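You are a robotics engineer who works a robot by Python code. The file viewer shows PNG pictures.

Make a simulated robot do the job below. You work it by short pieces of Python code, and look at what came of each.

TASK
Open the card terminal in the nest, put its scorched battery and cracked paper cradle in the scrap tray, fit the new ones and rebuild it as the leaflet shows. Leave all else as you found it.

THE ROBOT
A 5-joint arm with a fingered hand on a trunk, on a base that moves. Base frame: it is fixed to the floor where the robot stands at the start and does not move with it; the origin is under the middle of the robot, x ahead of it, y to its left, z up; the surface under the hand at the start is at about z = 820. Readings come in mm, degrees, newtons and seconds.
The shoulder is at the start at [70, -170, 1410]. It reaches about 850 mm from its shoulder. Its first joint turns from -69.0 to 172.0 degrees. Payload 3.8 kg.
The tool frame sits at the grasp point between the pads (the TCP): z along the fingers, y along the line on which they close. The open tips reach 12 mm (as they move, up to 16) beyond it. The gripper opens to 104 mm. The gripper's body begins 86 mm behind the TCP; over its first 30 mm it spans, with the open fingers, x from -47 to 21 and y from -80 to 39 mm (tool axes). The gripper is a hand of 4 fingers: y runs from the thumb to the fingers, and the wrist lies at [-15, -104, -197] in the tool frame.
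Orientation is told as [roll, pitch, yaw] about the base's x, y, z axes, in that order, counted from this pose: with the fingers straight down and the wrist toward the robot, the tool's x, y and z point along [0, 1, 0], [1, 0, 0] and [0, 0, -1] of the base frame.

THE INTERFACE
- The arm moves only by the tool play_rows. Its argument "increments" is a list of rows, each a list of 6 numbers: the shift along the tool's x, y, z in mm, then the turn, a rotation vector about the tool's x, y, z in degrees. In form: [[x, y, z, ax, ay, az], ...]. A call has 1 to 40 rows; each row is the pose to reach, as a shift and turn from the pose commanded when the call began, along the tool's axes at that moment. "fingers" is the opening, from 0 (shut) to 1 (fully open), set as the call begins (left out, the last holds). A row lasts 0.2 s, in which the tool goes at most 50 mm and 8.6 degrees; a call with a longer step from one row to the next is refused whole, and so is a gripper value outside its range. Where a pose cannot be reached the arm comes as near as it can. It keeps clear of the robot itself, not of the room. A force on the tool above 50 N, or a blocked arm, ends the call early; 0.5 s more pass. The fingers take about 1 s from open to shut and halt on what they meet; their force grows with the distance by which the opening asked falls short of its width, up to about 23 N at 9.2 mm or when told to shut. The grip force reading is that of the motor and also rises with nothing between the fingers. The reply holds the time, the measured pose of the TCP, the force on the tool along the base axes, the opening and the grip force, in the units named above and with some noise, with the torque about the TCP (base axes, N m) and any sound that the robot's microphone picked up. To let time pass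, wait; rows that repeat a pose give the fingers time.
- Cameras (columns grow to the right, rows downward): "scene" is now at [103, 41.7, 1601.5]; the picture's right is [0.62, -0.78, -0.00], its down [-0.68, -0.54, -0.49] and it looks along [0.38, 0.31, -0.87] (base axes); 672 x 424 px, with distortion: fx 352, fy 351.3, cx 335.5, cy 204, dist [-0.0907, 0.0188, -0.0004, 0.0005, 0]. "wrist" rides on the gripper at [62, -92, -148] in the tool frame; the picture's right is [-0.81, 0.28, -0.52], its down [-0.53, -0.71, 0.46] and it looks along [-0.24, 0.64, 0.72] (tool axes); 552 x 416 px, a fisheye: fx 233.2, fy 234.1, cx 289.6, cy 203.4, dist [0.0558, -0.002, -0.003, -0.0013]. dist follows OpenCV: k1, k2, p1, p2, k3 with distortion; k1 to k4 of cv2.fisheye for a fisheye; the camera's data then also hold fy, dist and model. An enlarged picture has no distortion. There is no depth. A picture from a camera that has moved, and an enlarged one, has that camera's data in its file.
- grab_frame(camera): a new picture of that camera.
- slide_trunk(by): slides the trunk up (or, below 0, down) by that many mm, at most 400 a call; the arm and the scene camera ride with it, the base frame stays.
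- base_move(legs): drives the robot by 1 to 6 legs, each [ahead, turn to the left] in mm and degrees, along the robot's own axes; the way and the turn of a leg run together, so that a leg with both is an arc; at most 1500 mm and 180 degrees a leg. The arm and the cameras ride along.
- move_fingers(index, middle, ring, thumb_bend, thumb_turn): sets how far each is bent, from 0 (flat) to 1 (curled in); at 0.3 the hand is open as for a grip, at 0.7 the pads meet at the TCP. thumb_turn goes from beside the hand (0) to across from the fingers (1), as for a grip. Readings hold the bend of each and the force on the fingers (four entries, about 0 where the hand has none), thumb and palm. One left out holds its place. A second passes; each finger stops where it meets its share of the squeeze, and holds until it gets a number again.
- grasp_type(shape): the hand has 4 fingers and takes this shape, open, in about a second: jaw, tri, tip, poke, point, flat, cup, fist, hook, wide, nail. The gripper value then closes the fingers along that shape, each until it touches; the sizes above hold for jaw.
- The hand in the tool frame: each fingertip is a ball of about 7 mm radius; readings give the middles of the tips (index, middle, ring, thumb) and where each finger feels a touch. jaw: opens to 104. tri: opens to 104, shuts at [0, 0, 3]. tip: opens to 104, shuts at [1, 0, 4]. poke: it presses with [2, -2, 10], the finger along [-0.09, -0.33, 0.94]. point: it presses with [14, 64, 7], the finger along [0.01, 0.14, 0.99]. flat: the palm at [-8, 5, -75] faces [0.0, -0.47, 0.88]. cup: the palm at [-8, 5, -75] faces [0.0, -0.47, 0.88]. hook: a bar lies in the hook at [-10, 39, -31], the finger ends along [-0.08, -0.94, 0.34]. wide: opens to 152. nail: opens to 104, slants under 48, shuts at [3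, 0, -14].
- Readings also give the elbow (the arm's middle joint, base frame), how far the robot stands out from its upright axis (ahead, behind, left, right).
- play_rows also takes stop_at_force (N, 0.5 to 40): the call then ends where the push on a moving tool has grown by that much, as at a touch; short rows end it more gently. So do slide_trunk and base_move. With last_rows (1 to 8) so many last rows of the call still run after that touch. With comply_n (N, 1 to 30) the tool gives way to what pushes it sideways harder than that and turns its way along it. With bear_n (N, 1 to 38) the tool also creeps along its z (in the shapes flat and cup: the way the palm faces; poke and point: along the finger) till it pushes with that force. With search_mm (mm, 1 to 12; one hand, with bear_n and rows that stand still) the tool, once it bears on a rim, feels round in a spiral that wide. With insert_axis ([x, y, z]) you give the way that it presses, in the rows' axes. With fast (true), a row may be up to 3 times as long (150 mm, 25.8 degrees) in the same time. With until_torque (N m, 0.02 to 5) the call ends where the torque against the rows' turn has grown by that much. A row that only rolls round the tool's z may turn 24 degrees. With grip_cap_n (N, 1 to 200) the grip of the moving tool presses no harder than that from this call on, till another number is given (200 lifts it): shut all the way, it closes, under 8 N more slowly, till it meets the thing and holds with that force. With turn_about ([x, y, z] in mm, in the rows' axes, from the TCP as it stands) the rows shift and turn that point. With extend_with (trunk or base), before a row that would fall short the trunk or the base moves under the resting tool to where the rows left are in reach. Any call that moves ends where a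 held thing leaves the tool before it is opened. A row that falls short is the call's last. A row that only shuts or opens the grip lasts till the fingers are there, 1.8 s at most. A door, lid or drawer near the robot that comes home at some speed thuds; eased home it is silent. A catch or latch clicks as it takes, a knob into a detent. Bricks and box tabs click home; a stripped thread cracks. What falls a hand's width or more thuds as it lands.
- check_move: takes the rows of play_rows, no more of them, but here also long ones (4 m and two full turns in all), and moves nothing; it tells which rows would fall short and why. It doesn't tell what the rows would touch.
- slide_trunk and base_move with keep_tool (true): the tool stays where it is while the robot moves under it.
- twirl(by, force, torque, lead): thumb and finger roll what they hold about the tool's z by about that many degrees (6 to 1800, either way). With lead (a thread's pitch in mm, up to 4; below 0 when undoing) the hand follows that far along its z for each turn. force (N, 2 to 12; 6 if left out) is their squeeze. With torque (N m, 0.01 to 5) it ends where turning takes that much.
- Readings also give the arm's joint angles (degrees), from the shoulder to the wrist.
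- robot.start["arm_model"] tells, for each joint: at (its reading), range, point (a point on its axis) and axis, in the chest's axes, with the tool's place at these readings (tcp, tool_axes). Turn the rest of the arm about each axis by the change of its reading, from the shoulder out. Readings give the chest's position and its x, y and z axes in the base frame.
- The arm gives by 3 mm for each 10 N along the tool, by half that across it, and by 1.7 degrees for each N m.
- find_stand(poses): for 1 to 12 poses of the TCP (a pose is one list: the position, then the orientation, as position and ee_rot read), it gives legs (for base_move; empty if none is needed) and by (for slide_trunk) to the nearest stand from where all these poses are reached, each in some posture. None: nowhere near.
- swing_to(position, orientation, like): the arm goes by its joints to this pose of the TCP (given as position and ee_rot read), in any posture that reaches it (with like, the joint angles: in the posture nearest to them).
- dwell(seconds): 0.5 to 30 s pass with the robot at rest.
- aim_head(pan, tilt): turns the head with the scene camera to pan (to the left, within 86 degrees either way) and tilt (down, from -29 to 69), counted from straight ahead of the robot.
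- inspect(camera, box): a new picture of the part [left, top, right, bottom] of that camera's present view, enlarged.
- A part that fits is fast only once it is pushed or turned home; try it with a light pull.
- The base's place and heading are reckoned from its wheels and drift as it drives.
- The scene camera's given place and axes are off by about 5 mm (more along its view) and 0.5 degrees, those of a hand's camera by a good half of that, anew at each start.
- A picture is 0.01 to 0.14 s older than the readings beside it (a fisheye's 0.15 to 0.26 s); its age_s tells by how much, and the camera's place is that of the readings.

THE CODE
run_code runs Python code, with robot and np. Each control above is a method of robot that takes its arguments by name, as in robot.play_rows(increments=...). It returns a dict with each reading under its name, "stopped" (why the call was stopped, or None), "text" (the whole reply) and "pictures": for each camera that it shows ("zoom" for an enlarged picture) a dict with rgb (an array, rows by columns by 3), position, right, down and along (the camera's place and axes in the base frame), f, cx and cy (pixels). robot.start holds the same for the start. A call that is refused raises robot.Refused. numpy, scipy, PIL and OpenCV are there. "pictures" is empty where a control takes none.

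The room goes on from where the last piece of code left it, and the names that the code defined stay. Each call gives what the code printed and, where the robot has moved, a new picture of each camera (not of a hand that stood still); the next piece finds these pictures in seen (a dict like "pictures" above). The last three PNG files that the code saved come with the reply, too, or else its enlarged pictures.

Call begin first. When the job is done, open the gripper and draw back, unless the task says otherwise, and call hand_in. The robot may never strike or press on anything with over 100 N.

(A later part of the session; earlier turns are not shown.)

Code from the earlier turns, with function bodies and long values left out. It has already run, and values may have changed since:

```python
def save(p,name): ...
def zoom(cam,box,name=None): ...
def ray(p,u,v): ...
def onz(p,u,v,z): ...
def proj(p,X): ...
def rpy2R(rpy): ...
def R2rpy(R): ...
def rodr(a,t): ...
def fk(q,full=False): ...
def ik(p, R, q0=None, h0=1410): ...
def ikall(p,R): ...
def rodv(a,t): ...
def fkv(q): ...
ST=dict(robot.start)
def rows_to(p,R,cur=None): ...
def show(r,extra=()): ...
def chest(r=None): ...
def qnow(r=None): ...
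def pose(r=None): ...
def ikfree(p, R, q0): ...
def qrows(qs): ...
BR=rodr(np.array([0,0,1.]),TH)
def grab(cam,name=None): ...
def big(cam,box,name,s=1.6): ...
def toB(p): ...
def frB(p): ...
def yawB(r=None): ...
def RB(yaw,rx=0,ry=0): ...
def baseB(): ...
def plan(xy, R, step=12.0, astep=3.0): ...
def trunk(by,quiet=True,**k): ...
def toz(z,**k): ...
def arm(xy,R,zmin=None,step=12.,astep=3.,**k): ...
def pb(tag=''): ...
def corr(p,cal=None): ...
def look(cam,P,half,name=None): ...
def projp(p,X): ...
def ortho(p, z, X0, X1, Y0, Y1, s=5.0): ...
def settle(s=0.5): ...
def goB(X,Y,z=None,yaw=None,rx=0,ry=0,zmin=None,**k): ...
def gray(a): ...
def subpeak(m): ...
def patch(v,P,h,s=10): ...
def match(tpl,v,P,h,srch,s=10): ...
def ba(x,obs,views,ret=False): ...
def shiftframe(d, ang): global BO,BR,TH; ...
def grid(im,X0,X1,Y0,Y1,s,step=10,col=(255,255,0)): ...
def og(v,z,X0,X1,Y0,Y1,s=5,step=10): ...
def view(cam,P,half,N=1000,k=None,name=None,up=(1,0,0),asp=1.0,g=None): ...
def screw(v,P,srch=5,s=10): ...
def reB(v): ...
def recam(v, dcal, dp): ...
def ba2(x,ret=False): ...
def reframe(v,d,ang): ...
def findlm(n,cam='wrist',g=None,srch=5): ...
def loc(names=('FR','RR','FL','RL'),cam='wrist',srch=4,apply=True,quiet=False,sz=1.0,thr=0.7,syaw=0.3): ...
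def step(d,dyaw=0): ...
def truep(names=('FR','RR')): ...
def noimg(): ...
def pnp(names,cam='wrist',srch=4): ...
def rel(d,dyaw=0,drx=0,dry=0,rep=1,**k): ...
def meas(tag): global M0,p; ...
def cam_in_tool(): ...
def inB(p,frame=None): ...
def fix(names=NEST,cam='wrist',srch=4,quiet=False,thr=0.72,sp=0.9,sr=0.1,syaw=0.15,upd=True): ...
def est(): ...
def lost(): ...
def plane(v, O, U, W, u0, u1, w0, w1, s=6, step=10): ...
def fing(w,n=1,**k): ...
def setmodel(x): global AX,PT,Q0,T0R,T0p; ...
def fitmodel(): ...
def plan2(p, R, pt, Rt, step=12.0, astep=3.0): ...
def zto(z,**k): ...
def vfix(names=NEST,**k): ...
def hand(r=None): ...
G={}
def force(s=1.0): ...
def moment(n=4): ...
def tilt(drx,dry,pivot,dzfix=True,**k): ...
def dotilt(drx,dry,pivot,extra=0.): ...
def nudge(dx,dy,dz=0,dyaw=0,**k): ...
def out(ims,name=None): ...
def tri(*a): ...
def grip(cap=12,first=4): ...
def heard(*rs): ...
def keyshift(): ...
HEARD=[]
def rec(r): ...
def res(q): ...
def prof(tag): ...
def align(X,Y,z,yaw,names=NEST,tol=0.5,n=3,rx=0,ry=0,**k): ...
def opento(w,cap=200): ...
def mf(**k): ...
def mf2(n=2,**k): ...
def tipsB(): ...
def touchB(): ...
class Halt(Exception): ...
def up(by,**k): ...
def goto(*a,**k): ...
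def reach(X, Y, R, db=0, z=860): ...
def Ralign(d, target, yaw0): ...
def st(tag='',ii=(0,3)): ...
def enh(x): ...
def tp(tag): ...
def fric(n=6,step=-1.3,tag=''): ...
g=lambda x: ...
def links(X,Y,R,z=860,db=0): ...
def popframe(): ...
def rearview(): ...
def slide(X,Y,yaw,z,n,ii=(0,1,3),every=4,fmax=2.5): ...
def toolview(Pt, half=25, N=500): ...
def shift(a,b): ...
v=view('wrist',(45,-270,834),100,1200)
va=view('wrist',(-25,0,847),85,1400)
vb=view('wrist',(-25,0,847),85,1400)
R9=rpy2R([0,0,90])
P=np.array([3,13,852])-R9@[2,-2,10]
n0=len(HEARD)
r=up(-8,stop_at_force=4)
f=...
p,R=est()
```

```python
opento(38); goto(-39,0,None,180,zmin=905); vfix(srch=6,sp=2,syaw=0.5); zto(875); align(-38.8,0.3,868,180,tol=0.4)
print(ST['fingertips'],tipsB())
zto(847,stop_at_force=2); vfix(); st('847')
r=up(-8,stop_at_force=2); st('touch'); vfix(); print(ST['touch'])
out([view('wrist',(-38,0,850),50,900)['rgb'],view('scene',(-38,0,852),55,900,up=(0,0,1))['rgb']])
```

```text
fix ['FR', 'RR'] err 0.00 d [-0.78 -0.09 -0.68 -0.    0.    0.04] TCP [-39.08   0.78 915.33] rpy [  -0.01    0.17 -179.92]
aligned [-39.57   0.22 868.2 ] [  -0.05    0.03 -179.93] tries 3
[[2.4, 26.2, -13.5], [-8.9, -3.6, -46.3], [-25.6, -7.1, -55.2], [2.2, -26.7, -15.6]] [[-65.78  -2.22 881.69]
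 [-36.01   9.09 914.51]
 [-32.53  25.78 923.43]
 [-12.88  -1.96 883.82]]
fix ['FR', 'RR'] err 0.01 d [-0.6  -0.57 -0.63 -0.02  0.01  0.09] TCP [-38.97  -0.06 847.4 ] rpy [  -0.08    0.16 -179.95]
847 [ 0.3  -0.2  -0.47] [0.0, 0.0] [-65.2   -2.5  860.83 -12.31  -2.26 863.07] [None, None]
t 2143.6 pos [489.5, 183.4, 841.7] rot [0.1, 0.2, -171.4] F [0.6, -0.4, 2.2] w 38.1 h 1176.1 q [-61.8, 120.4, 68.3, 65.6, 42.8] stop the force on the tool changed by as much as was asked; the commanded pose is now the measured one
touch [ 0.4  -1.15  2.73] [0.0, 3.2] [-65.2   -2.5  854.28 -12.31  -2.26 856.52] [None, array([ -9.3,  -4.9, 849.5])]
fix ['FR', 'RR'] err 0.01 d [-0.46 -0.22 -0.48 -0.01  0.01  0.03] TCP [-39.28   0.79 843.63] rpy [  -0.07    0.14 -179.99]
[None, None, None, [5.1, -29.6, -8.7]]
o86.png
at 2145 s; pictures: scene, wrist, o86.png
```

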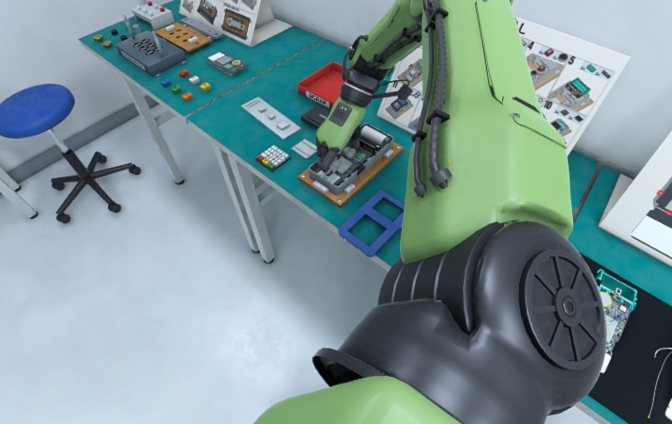

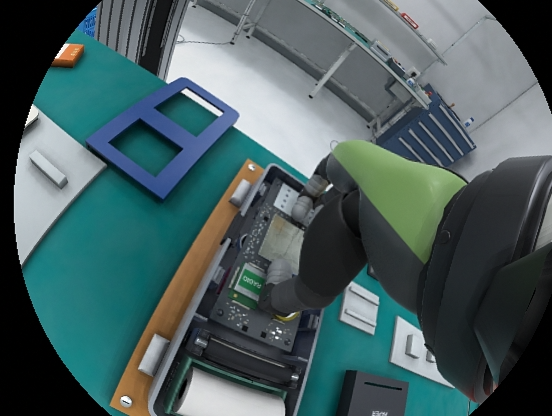

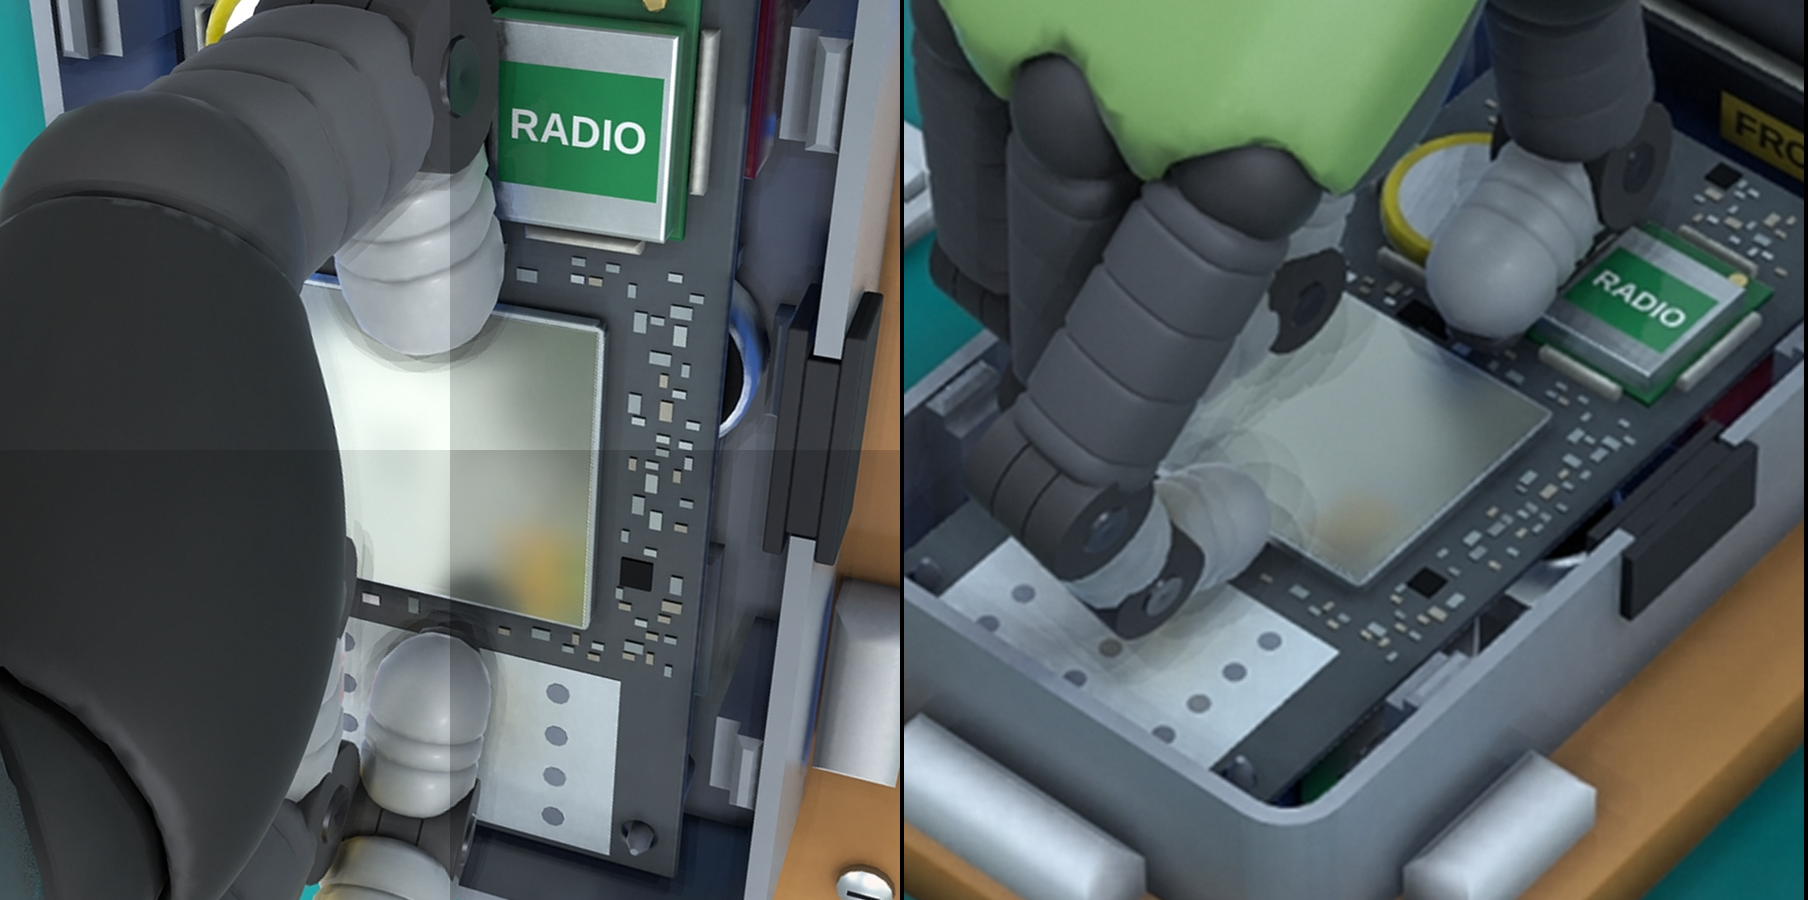

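```python
up(3); opento(34.5); p=est()[0]; nudge(-39.0-p[0],3.4-p[1]); vfix(); print(ST['fingertips'])
r=up(-8,stop_at_force=2); st('touch'); vfix(); print(ST['touch'])
out([view('wrist',(-38,0,850),40,900)['rgb'],view('scene',(-38,0,852),45,900,up=(0,0,1))['rgb']])
```

```text
fix ['FR', 'RR'] err 0.02 d [-0.6  -1.61 -1.15 -0.05  0.   -0.04] TCP [-39.36   3.02 846.67] rpy [  -0.07    0.13 -179.93]
[[2.3, 25.0, -13.3], [-8.9, -3.6, -46.3], [-24.7, -7.0, -55.2], [0.8, -25.8, -14.4]]
t 2149.5 pos [489.0, 185.9, 842.5] rot [0.1, 0.1, -171.4] F [0.7, -0.1, 1.1] w 34.6 h 1173.0 q [-61.6, 120.5, 68.0, 66.1, 43.0] stop the force on the tool changed by as much as was asked; the commanded pose is now the measured one
touch [-0.12  0.4   0.3 ] [0.0, 0.6] [-64.39   0.67 855.66 -14.79   0.93 857.67] [None, array([-20.9,   4.7, 849.5])]
fix ['FR', 'RR'] err 0.00 d [ 0.03 -0.65  0.36 -0.02  0.01  0.02] TCP [-38.93   2.64 842.94] rpy [  -0.06    0.03 -179.94]
Traceback (most recent call last):
  File "code151", line 2, in <module>
    r=up(-8,stop_at_force=2); st('touch'); vfix(); print(ST['touch'])
                                                         ~~^^^^^^^^^
KeyError: 'touch'
at 2151 s; pictures: scene, wrist, 5443_zoom.png, 5444_zoom.png, 5445_zoom.png
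```

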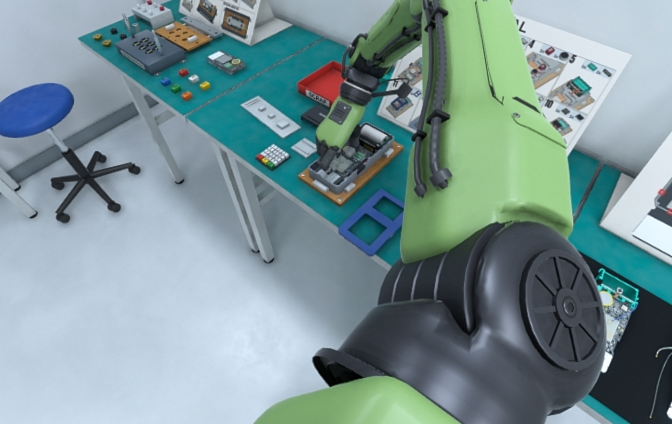

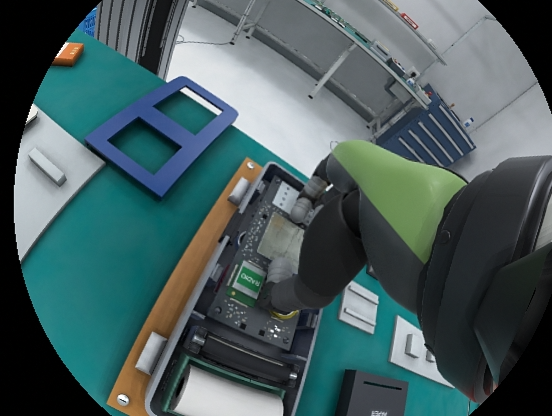

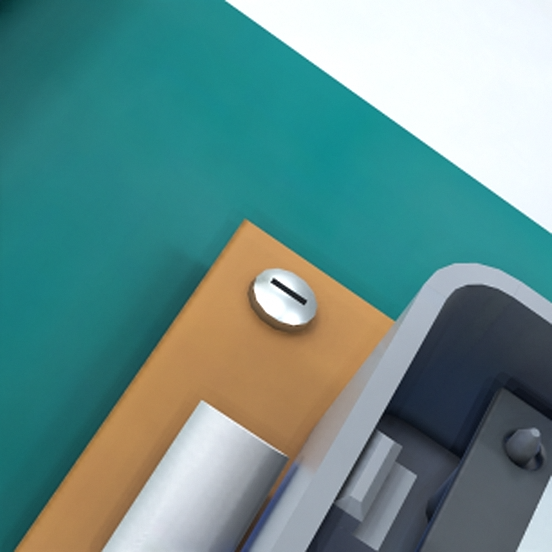

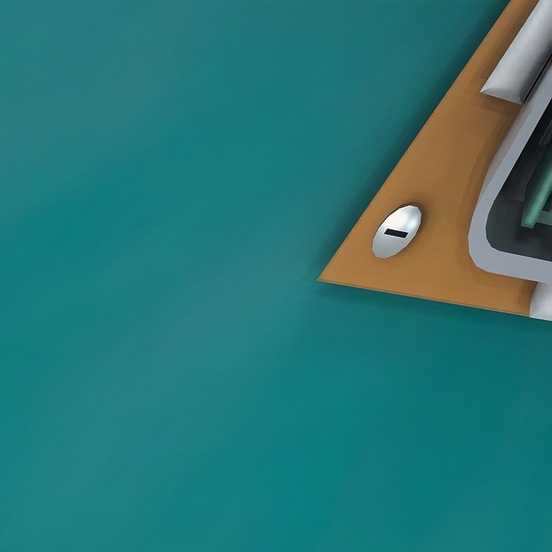

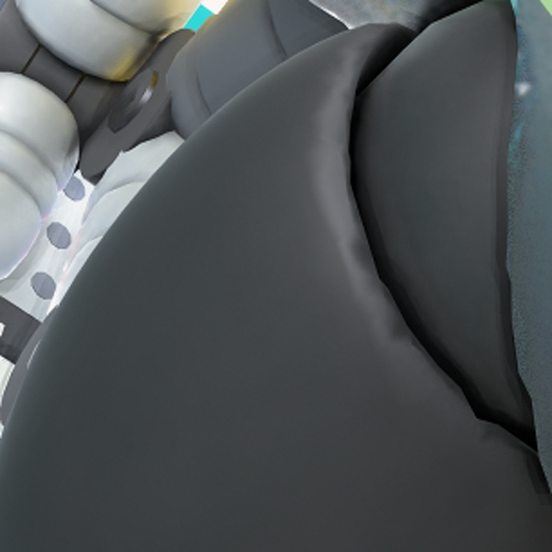

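```python
up(2); opento(39); vfix(); p=est()[0]; nudge(-39.0-p[0],3.2-p[1]); print(ST['fingertips'])
r=up(-8,stop_at_force=2); st('touch'); vfix(); print(ST.get('touch'))
for i in range(3):
    if min(ST['finger forces'][0],ST['finger forces'][4])>0.5: break
    up(-0.4); st('more'); print(ST.get('touch'))
out([view('wrist',(-38,0,850),40,900)['rgb'],view('scene',(-38,0,852),45,900,up=(0,0,1))['rgb']])
```

```text
fix ['FR', 'RR'] err 0.00 d [ 0.4  -0.25 -0.03 -0.01 -0.02 -0.  ] TCP [-39.1    2.19 844.74] rpy [  -0.05    0.06 -179.94]
[[1.7, 27.2, -12.4], [-8.9, -3.6, -46.3], [-24.7, -7.0, -55.2], [2.5, -26.6, -14.7]]
t 2155.4 pos [488.6, 186.7, 842.0] rot [-0.1, 0.3, -171.4] F [0.4, -0.2, 0.1] w 38.0 h 1172.3 q [-61.6, 120.7, 67.8, 66.1, 43.1] stop the force on the tool changed by as much as was asked; the commanded pose is now the measured one
touch [-0.03  0.22  1.5 ] [0.1, 0.9] [-66.21   1.46 853.86 -12.41   0.71 856.22] [None, array([ -4.6,   4.4, 850.4])]
fix ['FR', 'RR'] err 0.00 d [ 0.21 -1.14 -0.13 -0.04 -0.01  0.03] TCP [-38.33   3.64 842.5 ] rpy [  -0.01    0.2  -179.95]
[None, None, None, [-0.9, -33.7, -8.6]]
more [-0.17 -0.47  0.59] [0.0, 0.9] [-65.57   1.91 854.4  -11.68   3.26 857.09] [None, array([ -4. ,   4.8, 850.4])]
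[None, None, None, [-1.1, -34.4, -8.2]]
more [-0.29 -0.23  2.3 ] [0.0, 2.6] [-65.57   1.91 854.   -10.48   1.66 856.8 ] [None, array([ -4.4,   4.6, 850.9])]
[None, None, None, [-0.9, -34.0, -9.1]]
more [0.47 0.83 1.37] [0.0, 2.3] [-65.57   1.91 853.6  -10.28   1.16 855.8 ] [None, array([ -5.7,   0.1, 849.5])]
[None, None, None, [3.6, -32.7, -8.1]]
o87.png
at 2160 s; pictures: scene, wrist, o87.png
```

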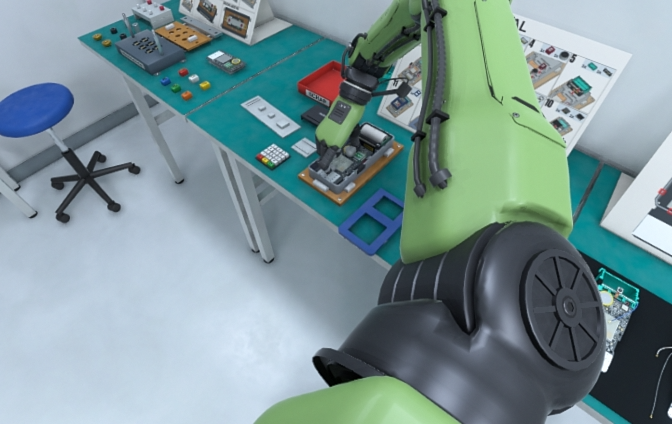

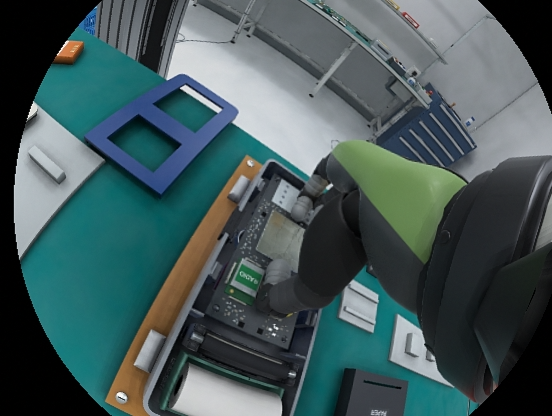

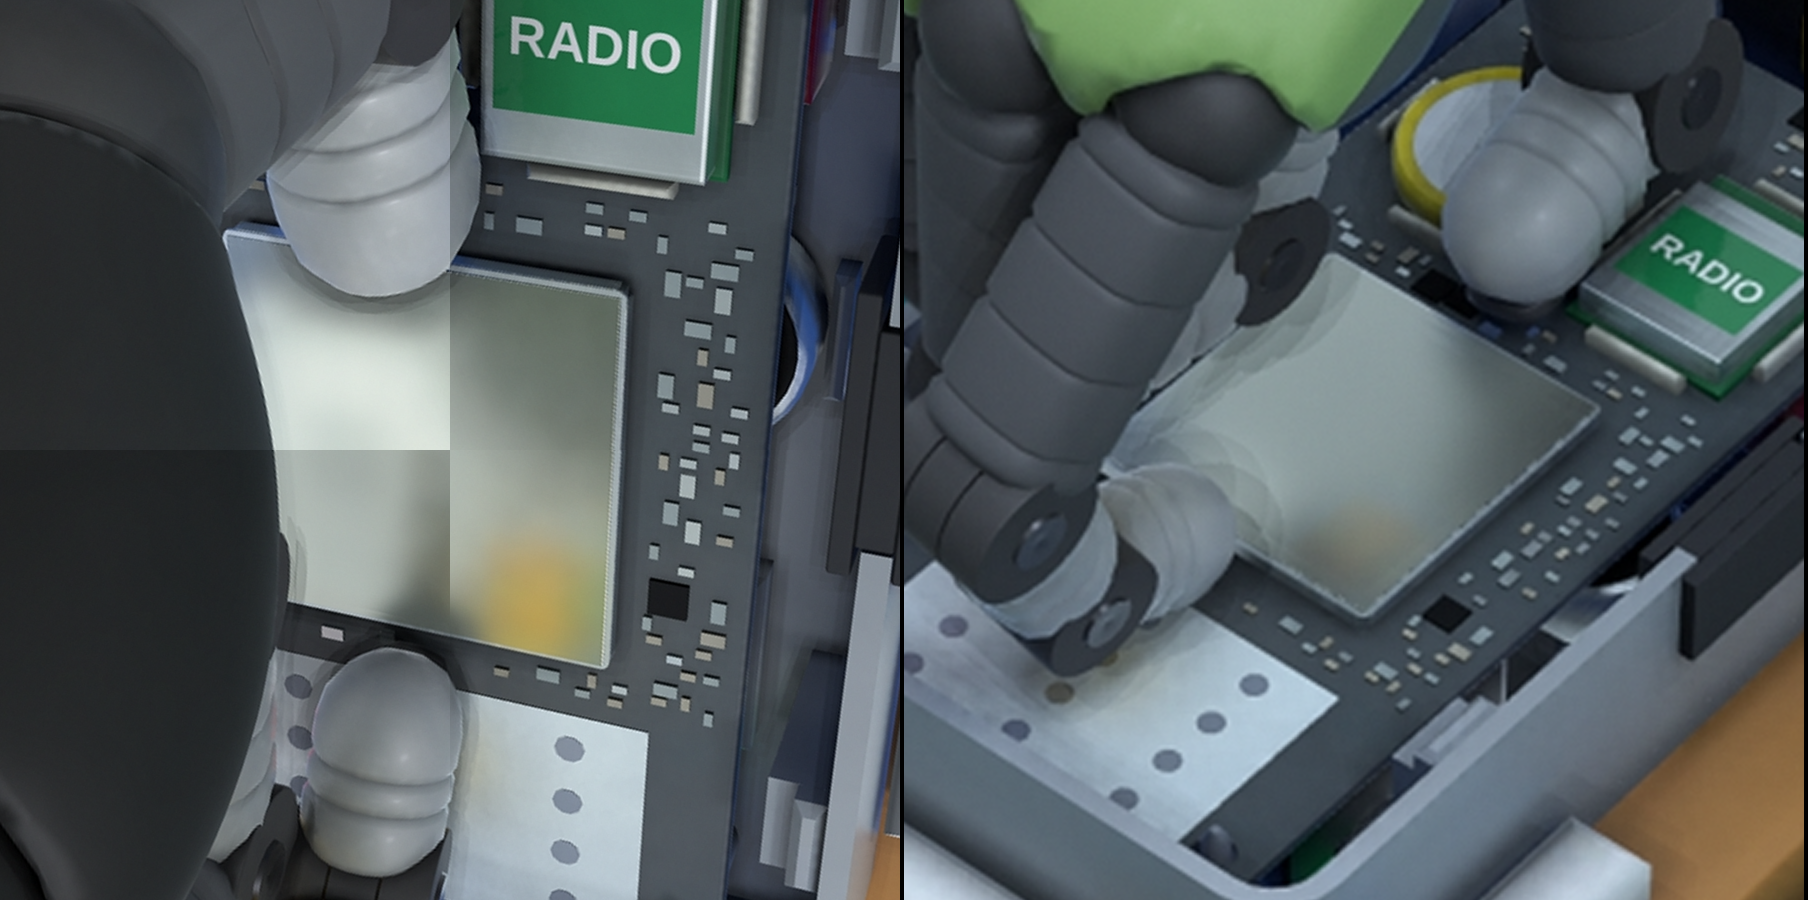

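```python
n0=len(HEARD)
fing(0,3,grip_cap_n=3); settle(); st('closed'); hand(); print(ST.get('touch'))
settle(1); st('closed'); vfix()
out([view('wrist',(-38,0,850),40,900)['rgb'],view('scene',(-38,0,852),45,900,up=(0,0,1))['rgb']])
```

```text
closed [-0.25 -0.86  3.51] [5.6, 4.7] [-61.78   1.41 855.22 -13.18   2.06 857.09] [array([-57.9,   2.3, 849.9]), array([-14.5,   4.3, 850.1])]
w 32.3 ff 3.2 [5.6, 0.1, 0.1, 0.1, 4.7, 0.0] tips [[2.2, 23.4, -14.0], [-8.8, -3.9, -51.8], [-25.5, -7.1, -59.6], [1.6, -25.2, -15.7]] F [-0.3, -0.1, 3.3] M [-0.01, -0.07, -0.04]
[[1.3, 19.5, -8.7], None, None, [-0.6, -23.9, -8.7]]
closed [-0.34 -0.94  3.23] [6.1, 4.7] [-61.78   1.41 855.22 -13.18   2.06 857.09] [array([-56.6,   2.1, 849.3]), array([-13.7,   3.3, 849.4])]
fix ['FR', 'RR'] err 0.02 d [-0.92 -0.78 -1.11 -0.03  0.02 -0.1 ] TCP [-37.99   3.72 841.75] rpy [ -0.19   0.47 179.96]
o88.png
at 2165 s; pictures: scene, wrist, o88.png
```

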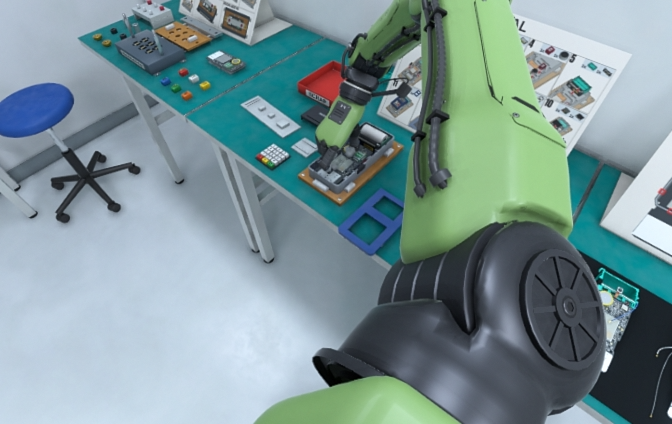

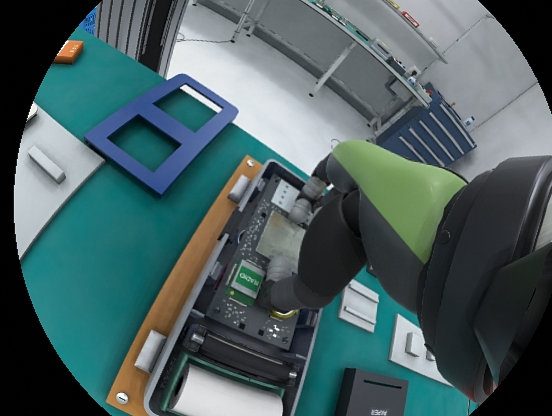

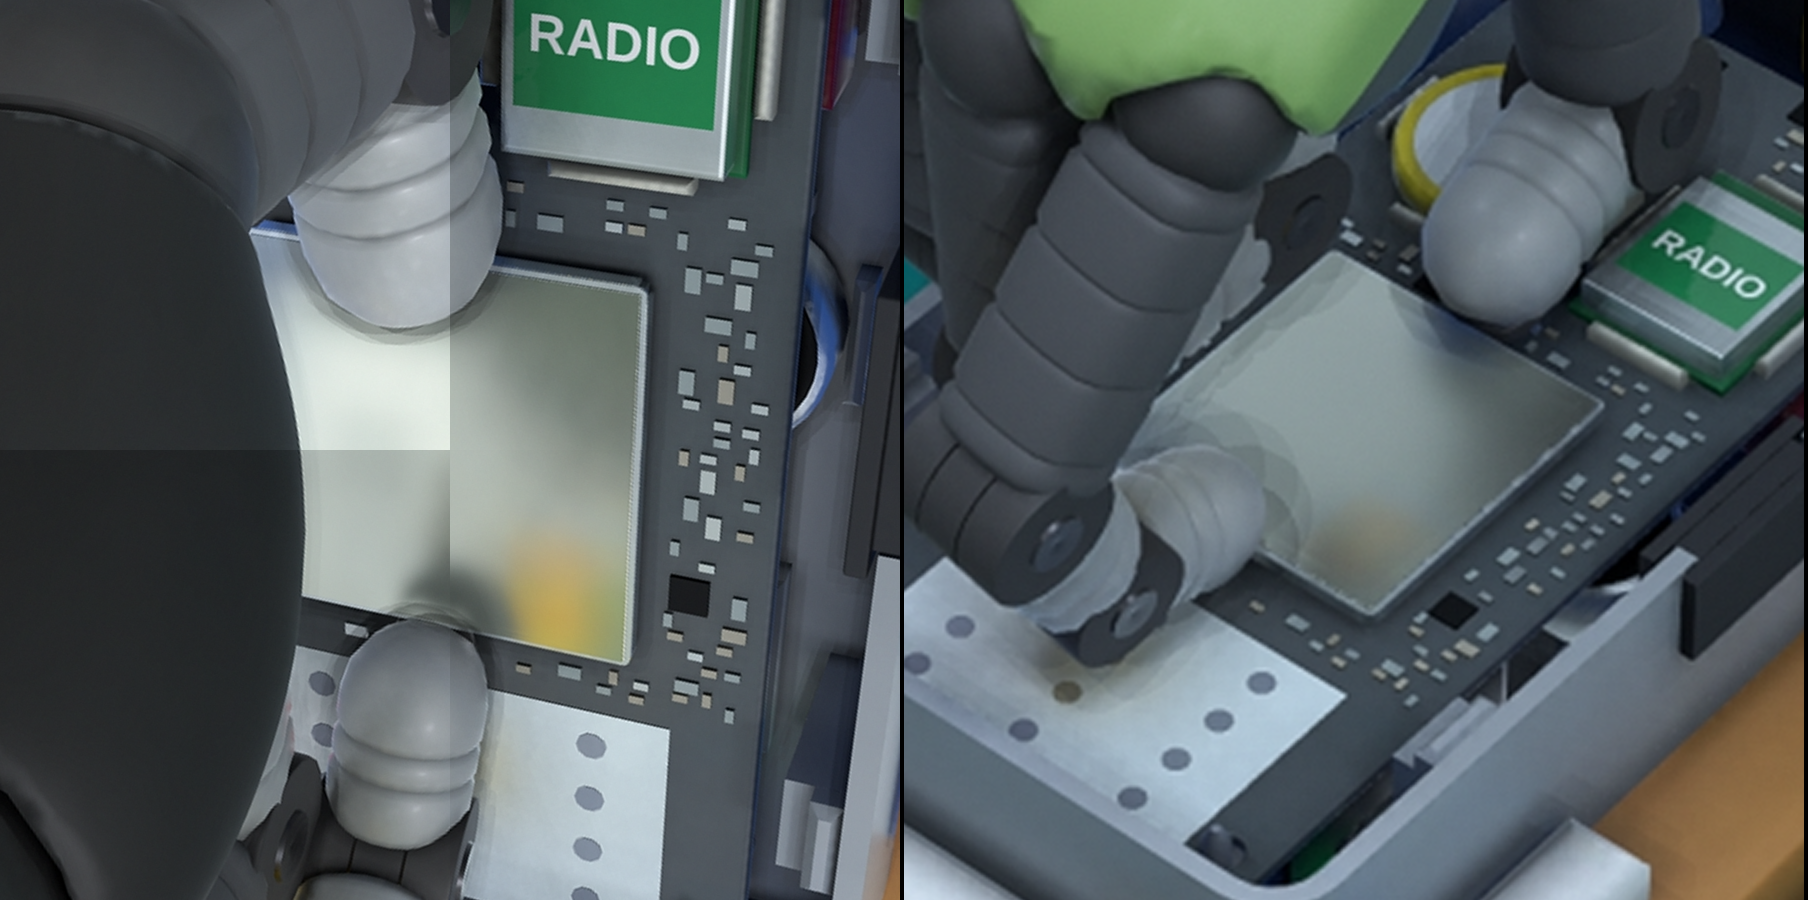

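```python
fing(0,2,grip_cap_n=6); st('firm'); hand()
v0=view('scene',(-38,0,852),75,900,up=(0,0,1))
try:
  for i in range(5):
    up(0.9); f=st('up%d'%i); print('    w',ST['width'])
    if len(HEARD)>n0 or f[2]<-3: break
except Halt as e: print('halt',e)
out([v0['rgb'],view('scene',(-38,0,852),75,900,up=(0,0,1))['rgb']])
```

```text
firm [-0.39  0.08  3.22] [9.1, 6.1] [-60.     1.69 855.27 -13.12  -0.14 857.05] [array([-56. ,   2.7, 848.7]), array([-16.2,   0.3, 850.2])]
w 31.3 ff 5.1 [9.1, 0.0, 0.0, 0.0, 6.1, 0.1] tips [[2.0, 21.9, -13.7], [-9.4, -2.4, -58.0], [-24.8, -4.3, -65.5], [3.8, -25.0, -15.1]] F [-0.3, -1.0, 3.6] M [-0.02, 0.0, 0.01]
up0 [-0.07  0.25  0.68] [9.9, 7.4] [-60.81   0.79 856.56 -13.81   0.76 857.64] [array([-55.9,   3.5, 850.6]), array([-15.1,   0.3, 850.3])]
    w 31.2
up1 [ 0.04 -0.13 -0.05] [9.9, 7.3] [-60.81   0.79 857.46 -13.81   0.76 858.54] [array([-54.9,   4.7, 851.6]), array([-15.5,   0.2, 851.3])]
    w 30.9
up2 [ 0.09 -0.07 -0.23] [9.8, 7.6] [-60.81   0.79 858.36 -13.81   0.76 859.44] [array([-56.2,   4.1, 852. ]), array([-14.6,  -0.7, 853.5])]
    w 30.9
up3 [ 0.11 -0.32 -0.42] [5.5, 6.3] [-61.     1.39 858.26 -14.82   1.86 861.14] [array([-56. ,   4.2, 853.5]), array([-15.9,   3.4, 853.7])]
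    w 30.7
up4 [-0.13 -0.02 -0.61] [5.4, 6.3] [-61.     1.39 859.16 -14.82   1.86 862.04] [array([-55.3,   4.7, 854.4]), array([-15.6,   3. , 855.4])]
    w 30.7
o89.png
at 2173 s; pictures: scene, wrist, o89.png
```

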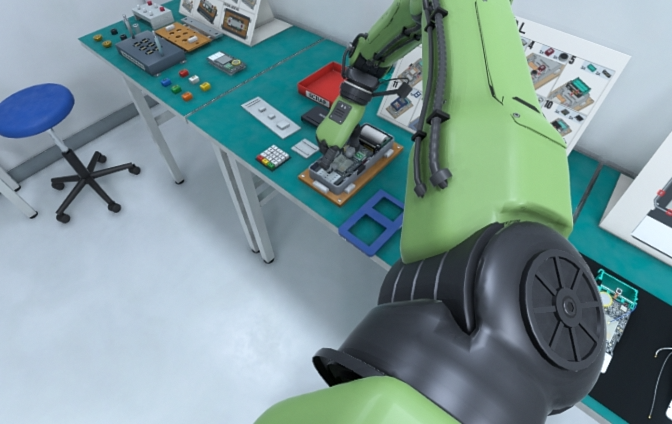

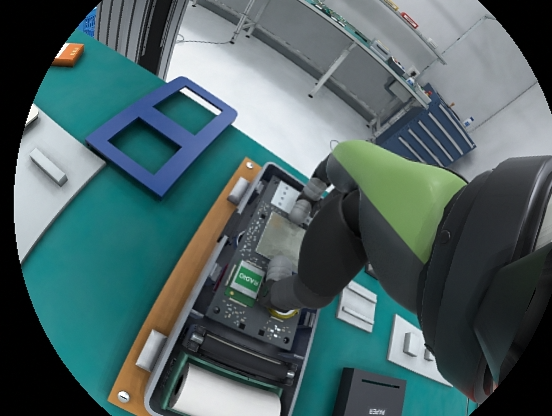

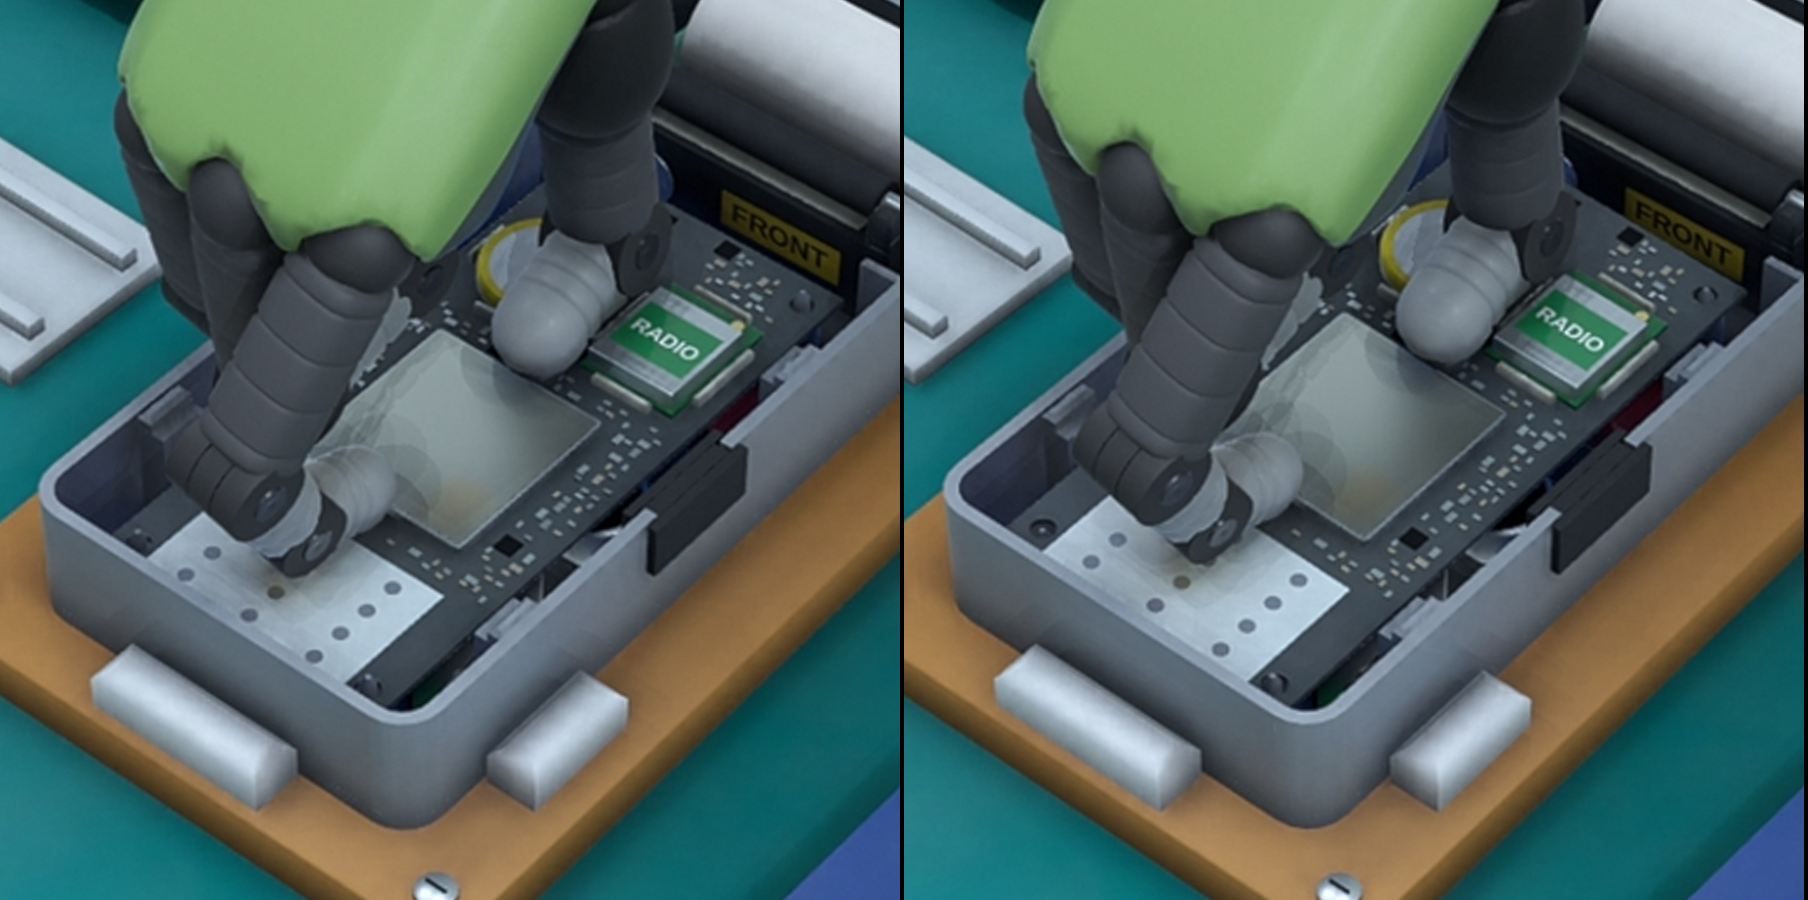

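```python
import inspect as _i
print(est()); print(tipsB()); print(baseB())
print(ST.keys())
print(force(1.0))
```

```text
(array([-37.99,   3.72, 846.25]), array([[-0.  , -1.  ,  0.01],
       [-1.  ,  0.  ,  0.  ],
       [-0.  , -0.01, -1.  ]]))
[[-61.     1.39 859.16]
 [-36.27  13.02 905.2 ]
 [-34.61  29.   911.07]
 [-14.82   1.86 862.04]]
[-492.54 -428.91   92.84]
dict_keys(['stopped', 'text', 'time', 'position', 'ee_rot', 'contact_force', 'mean force', 'moment', 'width', 'finger_force', 'shape', 'bend', 'finger forces', 'fingertips', 'touch', 'joint angles', 'elbow', 'trunk travel left (down, up)', 'robot x, y, heading', 'stands out', 'chest position', 'chest axes', 'head pan, tilt', 'pictures'])
[-0.03 -0.1  -0.6 ]
at 2174 s; pictures: scene, wrist
```

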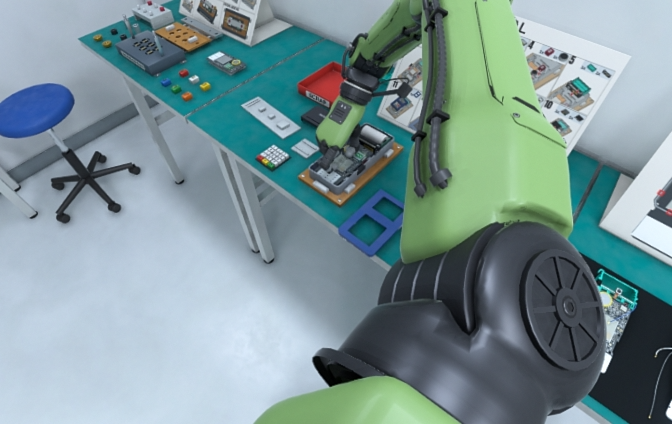

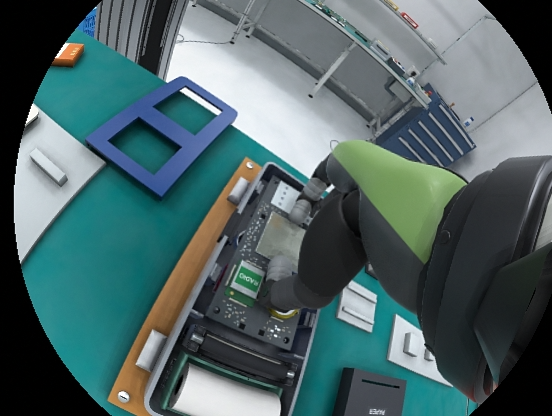

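```python
R180=est()[1]
print(ST['joint angles'],ST['elbow'],toB(ST['elbow']),ST['chest position'],ST['trunk travel left (down, up)'])
for X,Y in [(-38,3),(-38,-90),(0,-140),(20,-186),(36,-186)]:
    print(X,Y,reach(X,Y,R180,0,845), links(X,Y,R180,845))
a=view('wrist',(-60,0,850),50,900); b=view('wrist',(10,0,850),50,900)
print(type(a), a.keys() if hasattr(a,'keys') else '')
out([a['rgb'],b['rgb']])
```

```text
[-61.6, 120.5, 0.0, 67.9, 0.0, 66.0, 43.0] [514.0, 21.1, 1231.2] [ -38.56 -164.63 1231.59] [106.9, -305.2, 1175.1] [-629.0, 311.0]
-38 3 (array([-62., 120.,  68.,  65.,  43.]), 1177, True) (array([-62., 120.,  68.,  65.,  43.]), [[-325, -349, 1177], [-41, -167, 1233], [65, 17, 1043], [32, 17, 999]])
-38 -90 (array([-70., 112.,  77.,  53.,  31.]), 1270, False) (array([-70., 112.,  77.,  53.,  31.]), [[-325, -349, 1270], [-16, -203, 1285], [65, -76, 1043], [32, -76, 999]])
0 -140 (array([-75., 106.,  72.,  57.,  24.]), 1289, False) (array([-75., 106.,  72.,  57.,  24.]), [[-325, -349, 1289], [-4, -231, 1286], [103, -126, 1043], [70, -126, 999]])
20 -186 (array([-78., 102.,  70.,  58.,  19.]), 1303, False) (array([-78., 102.,  70.,  58.,  19.]), [[-325, -349, 1303], [4, -255, 1288], [123, -172, 1043], [90, -172, 999]])
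36 -186 (array([-79., 102.,  66.,  61.,  19.]), 1295, False) (array([-79., 102.,  66.,  61.,  19.]), [[-325, -349, 1294], [4, -256, 1280], [139, -172, 1043], [106, -172, 999]])
<class 'dict'> dict_keys(['position', 'right', 'down', 'along', 'f', 'cx', 'cy', 'cam', 'time', 'tcp', 'R', 'g', 'camR', 'rgb'])
o90.png
at 2174 s; pictures: o90.png
```

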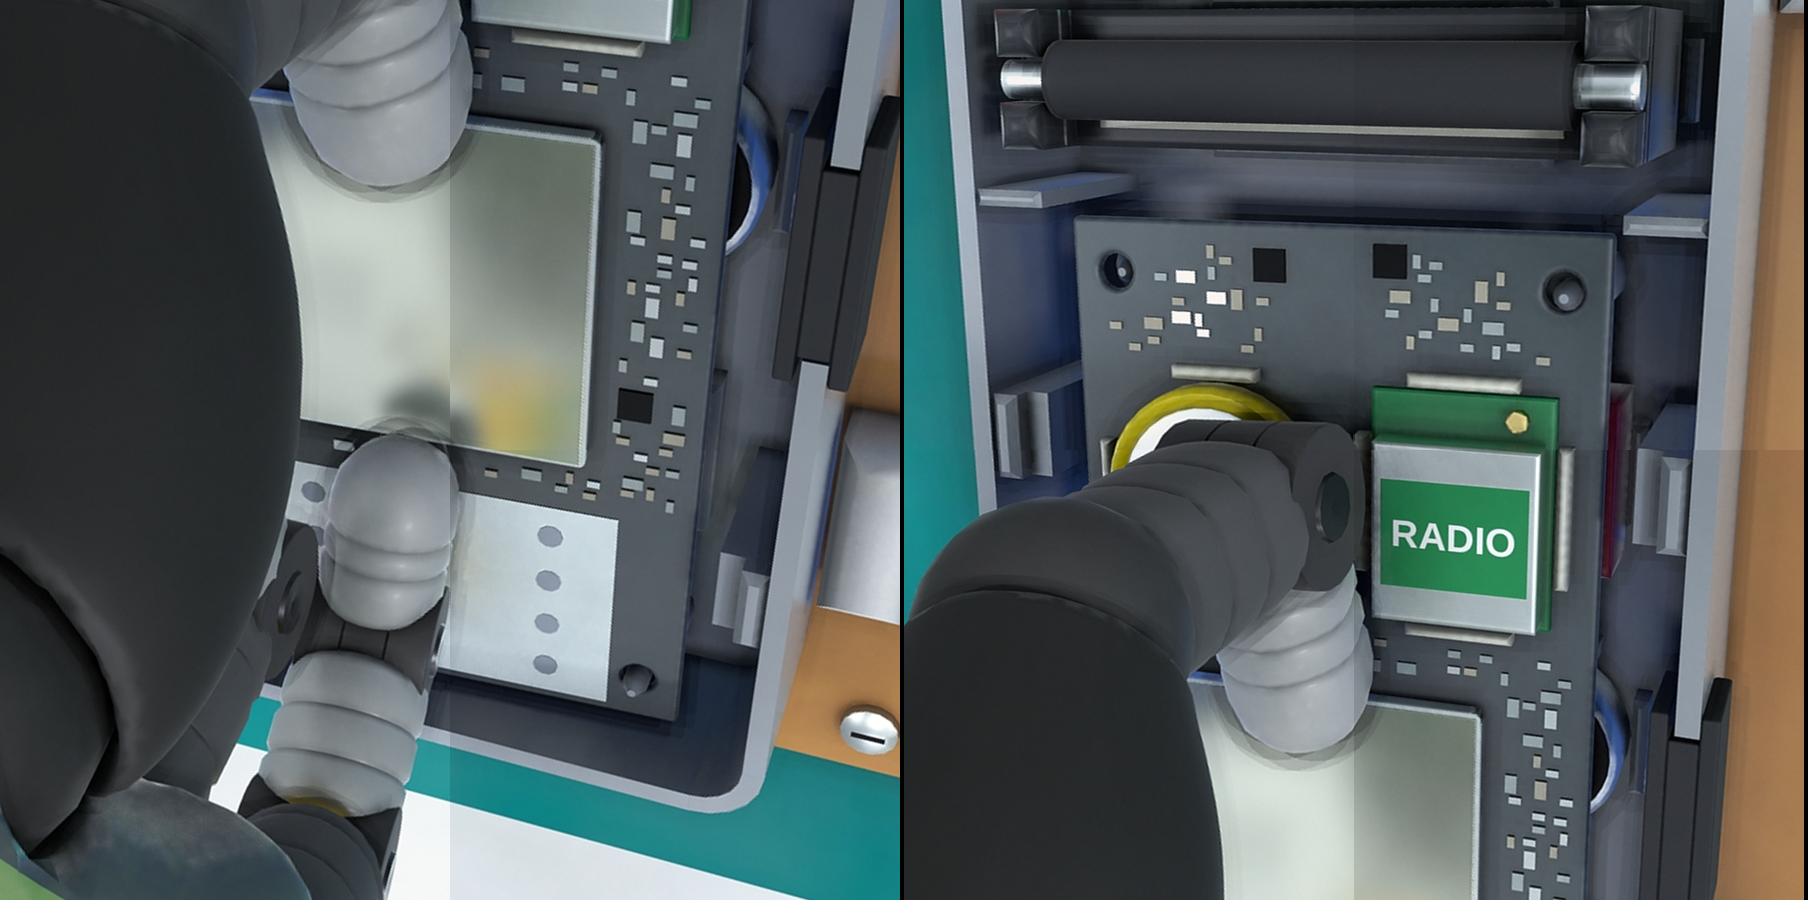

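```python
ims=[]
for dz in (3,4,5):
    up(dz,stop_at_force=3); settle(0.5)
    print(est()[0].round(2),force(0.6),ST['width'],ST['finger forces'],HEARD[-2:])
    ims.append(view('wrist',(-30,0,est()[0][2]+5),80,630)['rgb'])
out(ims)
```

```text
>> 2174.7 heard: pop
t 2174.7 pos [490.1, 187.1, 848.2] rot [-0.1, 0.3, -171.4] F [-0.1, 0.1, 0.1] w 15.9 h 1179.0 q [-61.6, 120.5, 67.9, 66.0, 43.0] stop the held thing left the tool; the commanded pose is now the measured one
   !! heard: pop
   !! stopped: the held thing left the tool; the commanded pose is now the measured one
Traceback (most recent call last):
  File "code157", line 4, in <module>
    up(dz,stop_at_force=3); settle(0.5)
    ~~^^^^^^^^^^^^^^^^^^^^
  File "code77", line 6, in up
    if r is not None and r.get('stopped') and abs(by)>=0.05 and not('stop_at_force' in k and 'as much as was asked' in r['stopped']): raise Halt(r['stopped'])
                                                                                                                                      ^^^^^^^^^^^^^^^^^^^^^^^^
Halt: the held thing left the tool; the commanded pose is now the measured one
at 2175 s; pictures: scene, wrist
```

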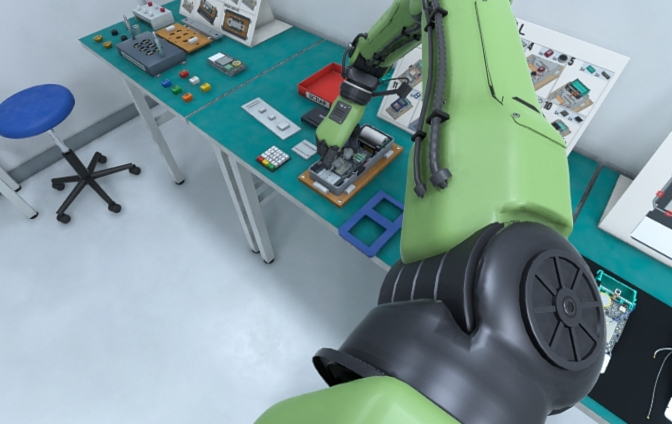

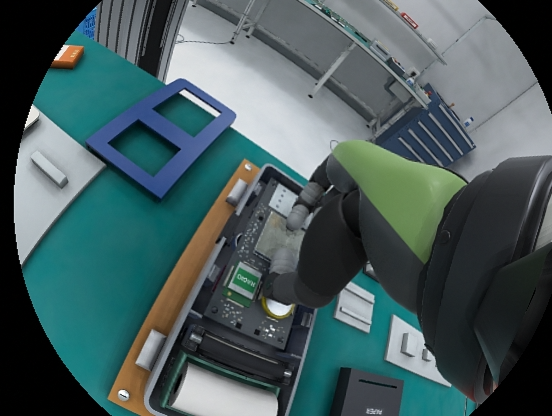

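```python
print(est()[0],ST['width'],tipsB())
a=view('wrist',(-50,0,850),45,900); b=view('wrist',(10,0,850),50,900)
out([a['rgb'],b['rgb']])
```

```text
[-37.99   3.72 849.9 ] 15.9 [[-52.59   1.29 862.48]
 [-34.87  12.86 897.26]
 [-31.42  28.03 904.84]
 [-21.42   0.96 865.13]]
o91.png
at 2175 s; pictures: o91.png
```

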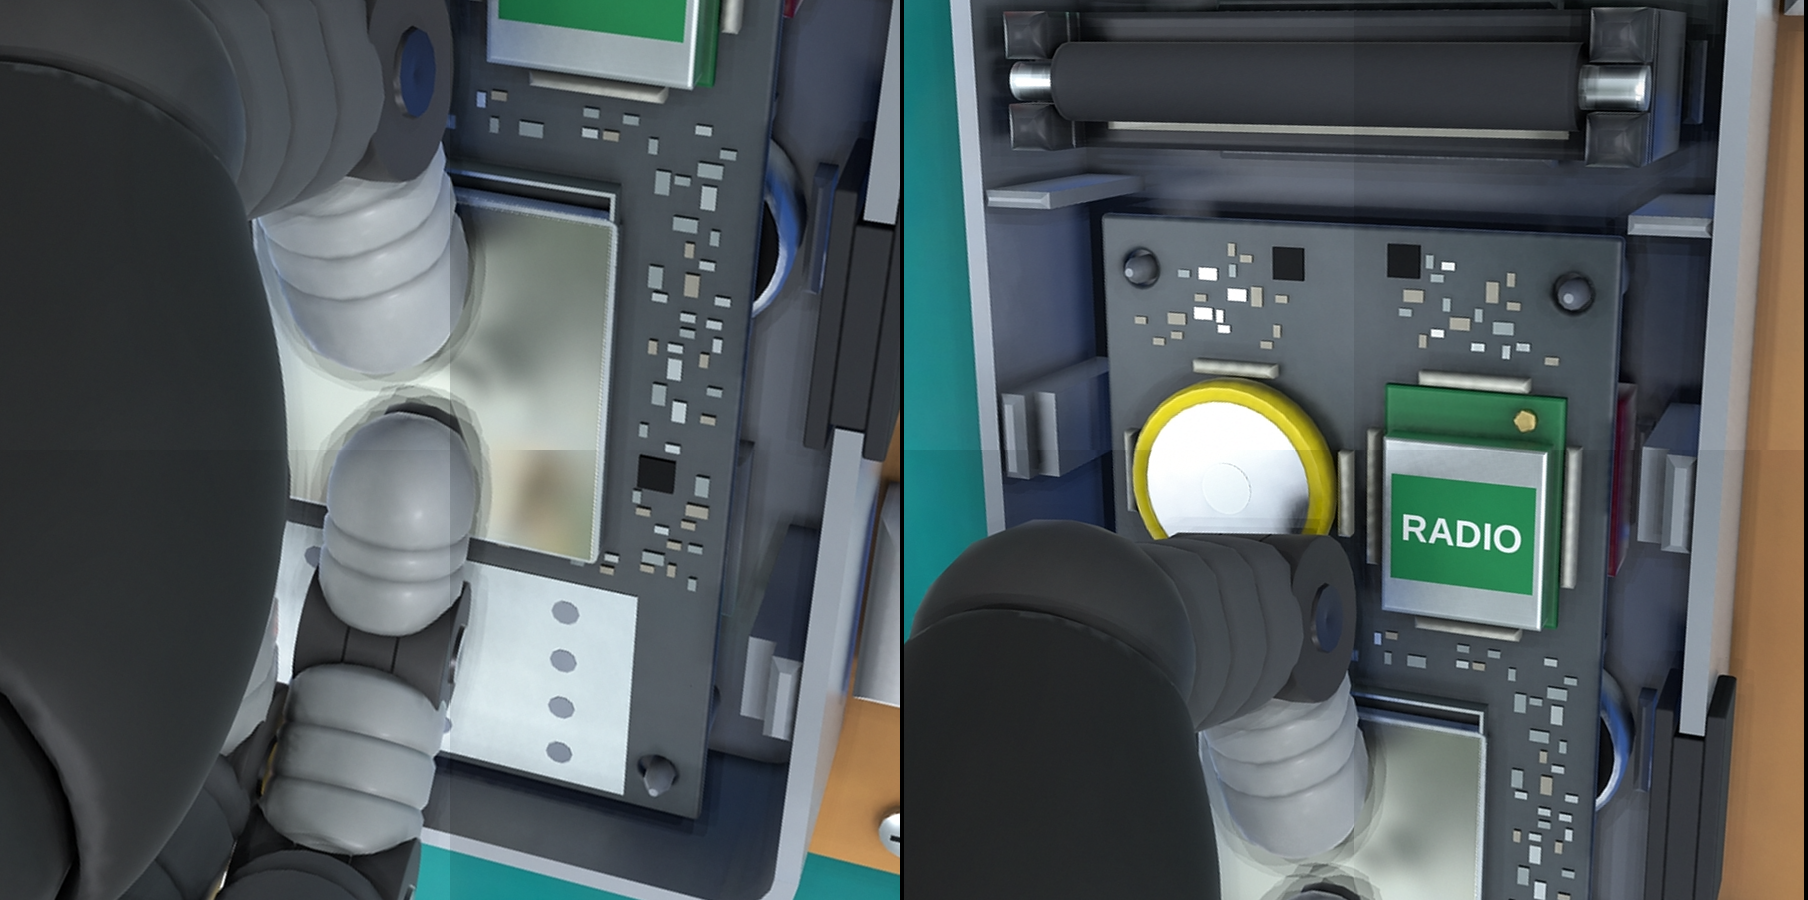

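```python
up(18); opento(70)
vfix()
V1=view('wrist',(-40,0,850),32,950)
goto(-38,40,868,180)
vfix()
V2=view('wrist',(-40,0,850),32,950)
print(toB(V1['position']),toB(V2['position']))
out([V1['rgb'],V2['rgb']])
```

```text
fix ['FR', 'RR'] err 0.01 d [-0.13 -1.26 -0.54 -0.05 -0.01 -0.02] TCP [-37.45   3.33 866.47] rpy [ -0.15   0.22 179.99]
fix ['FR', 'RR'] err 0.01 d [-0.4   0.03  0.69 -0.    0.04  0.07] TCP [-36.9  40.6 868.8] rpy [ -0.09   0.15 179.99]
[-504.79 -170.52 1016.57] [-498.52 -133.62 1018.86]
o92.png
at 2182 s; pictures: scene, wrist, o92.png
```

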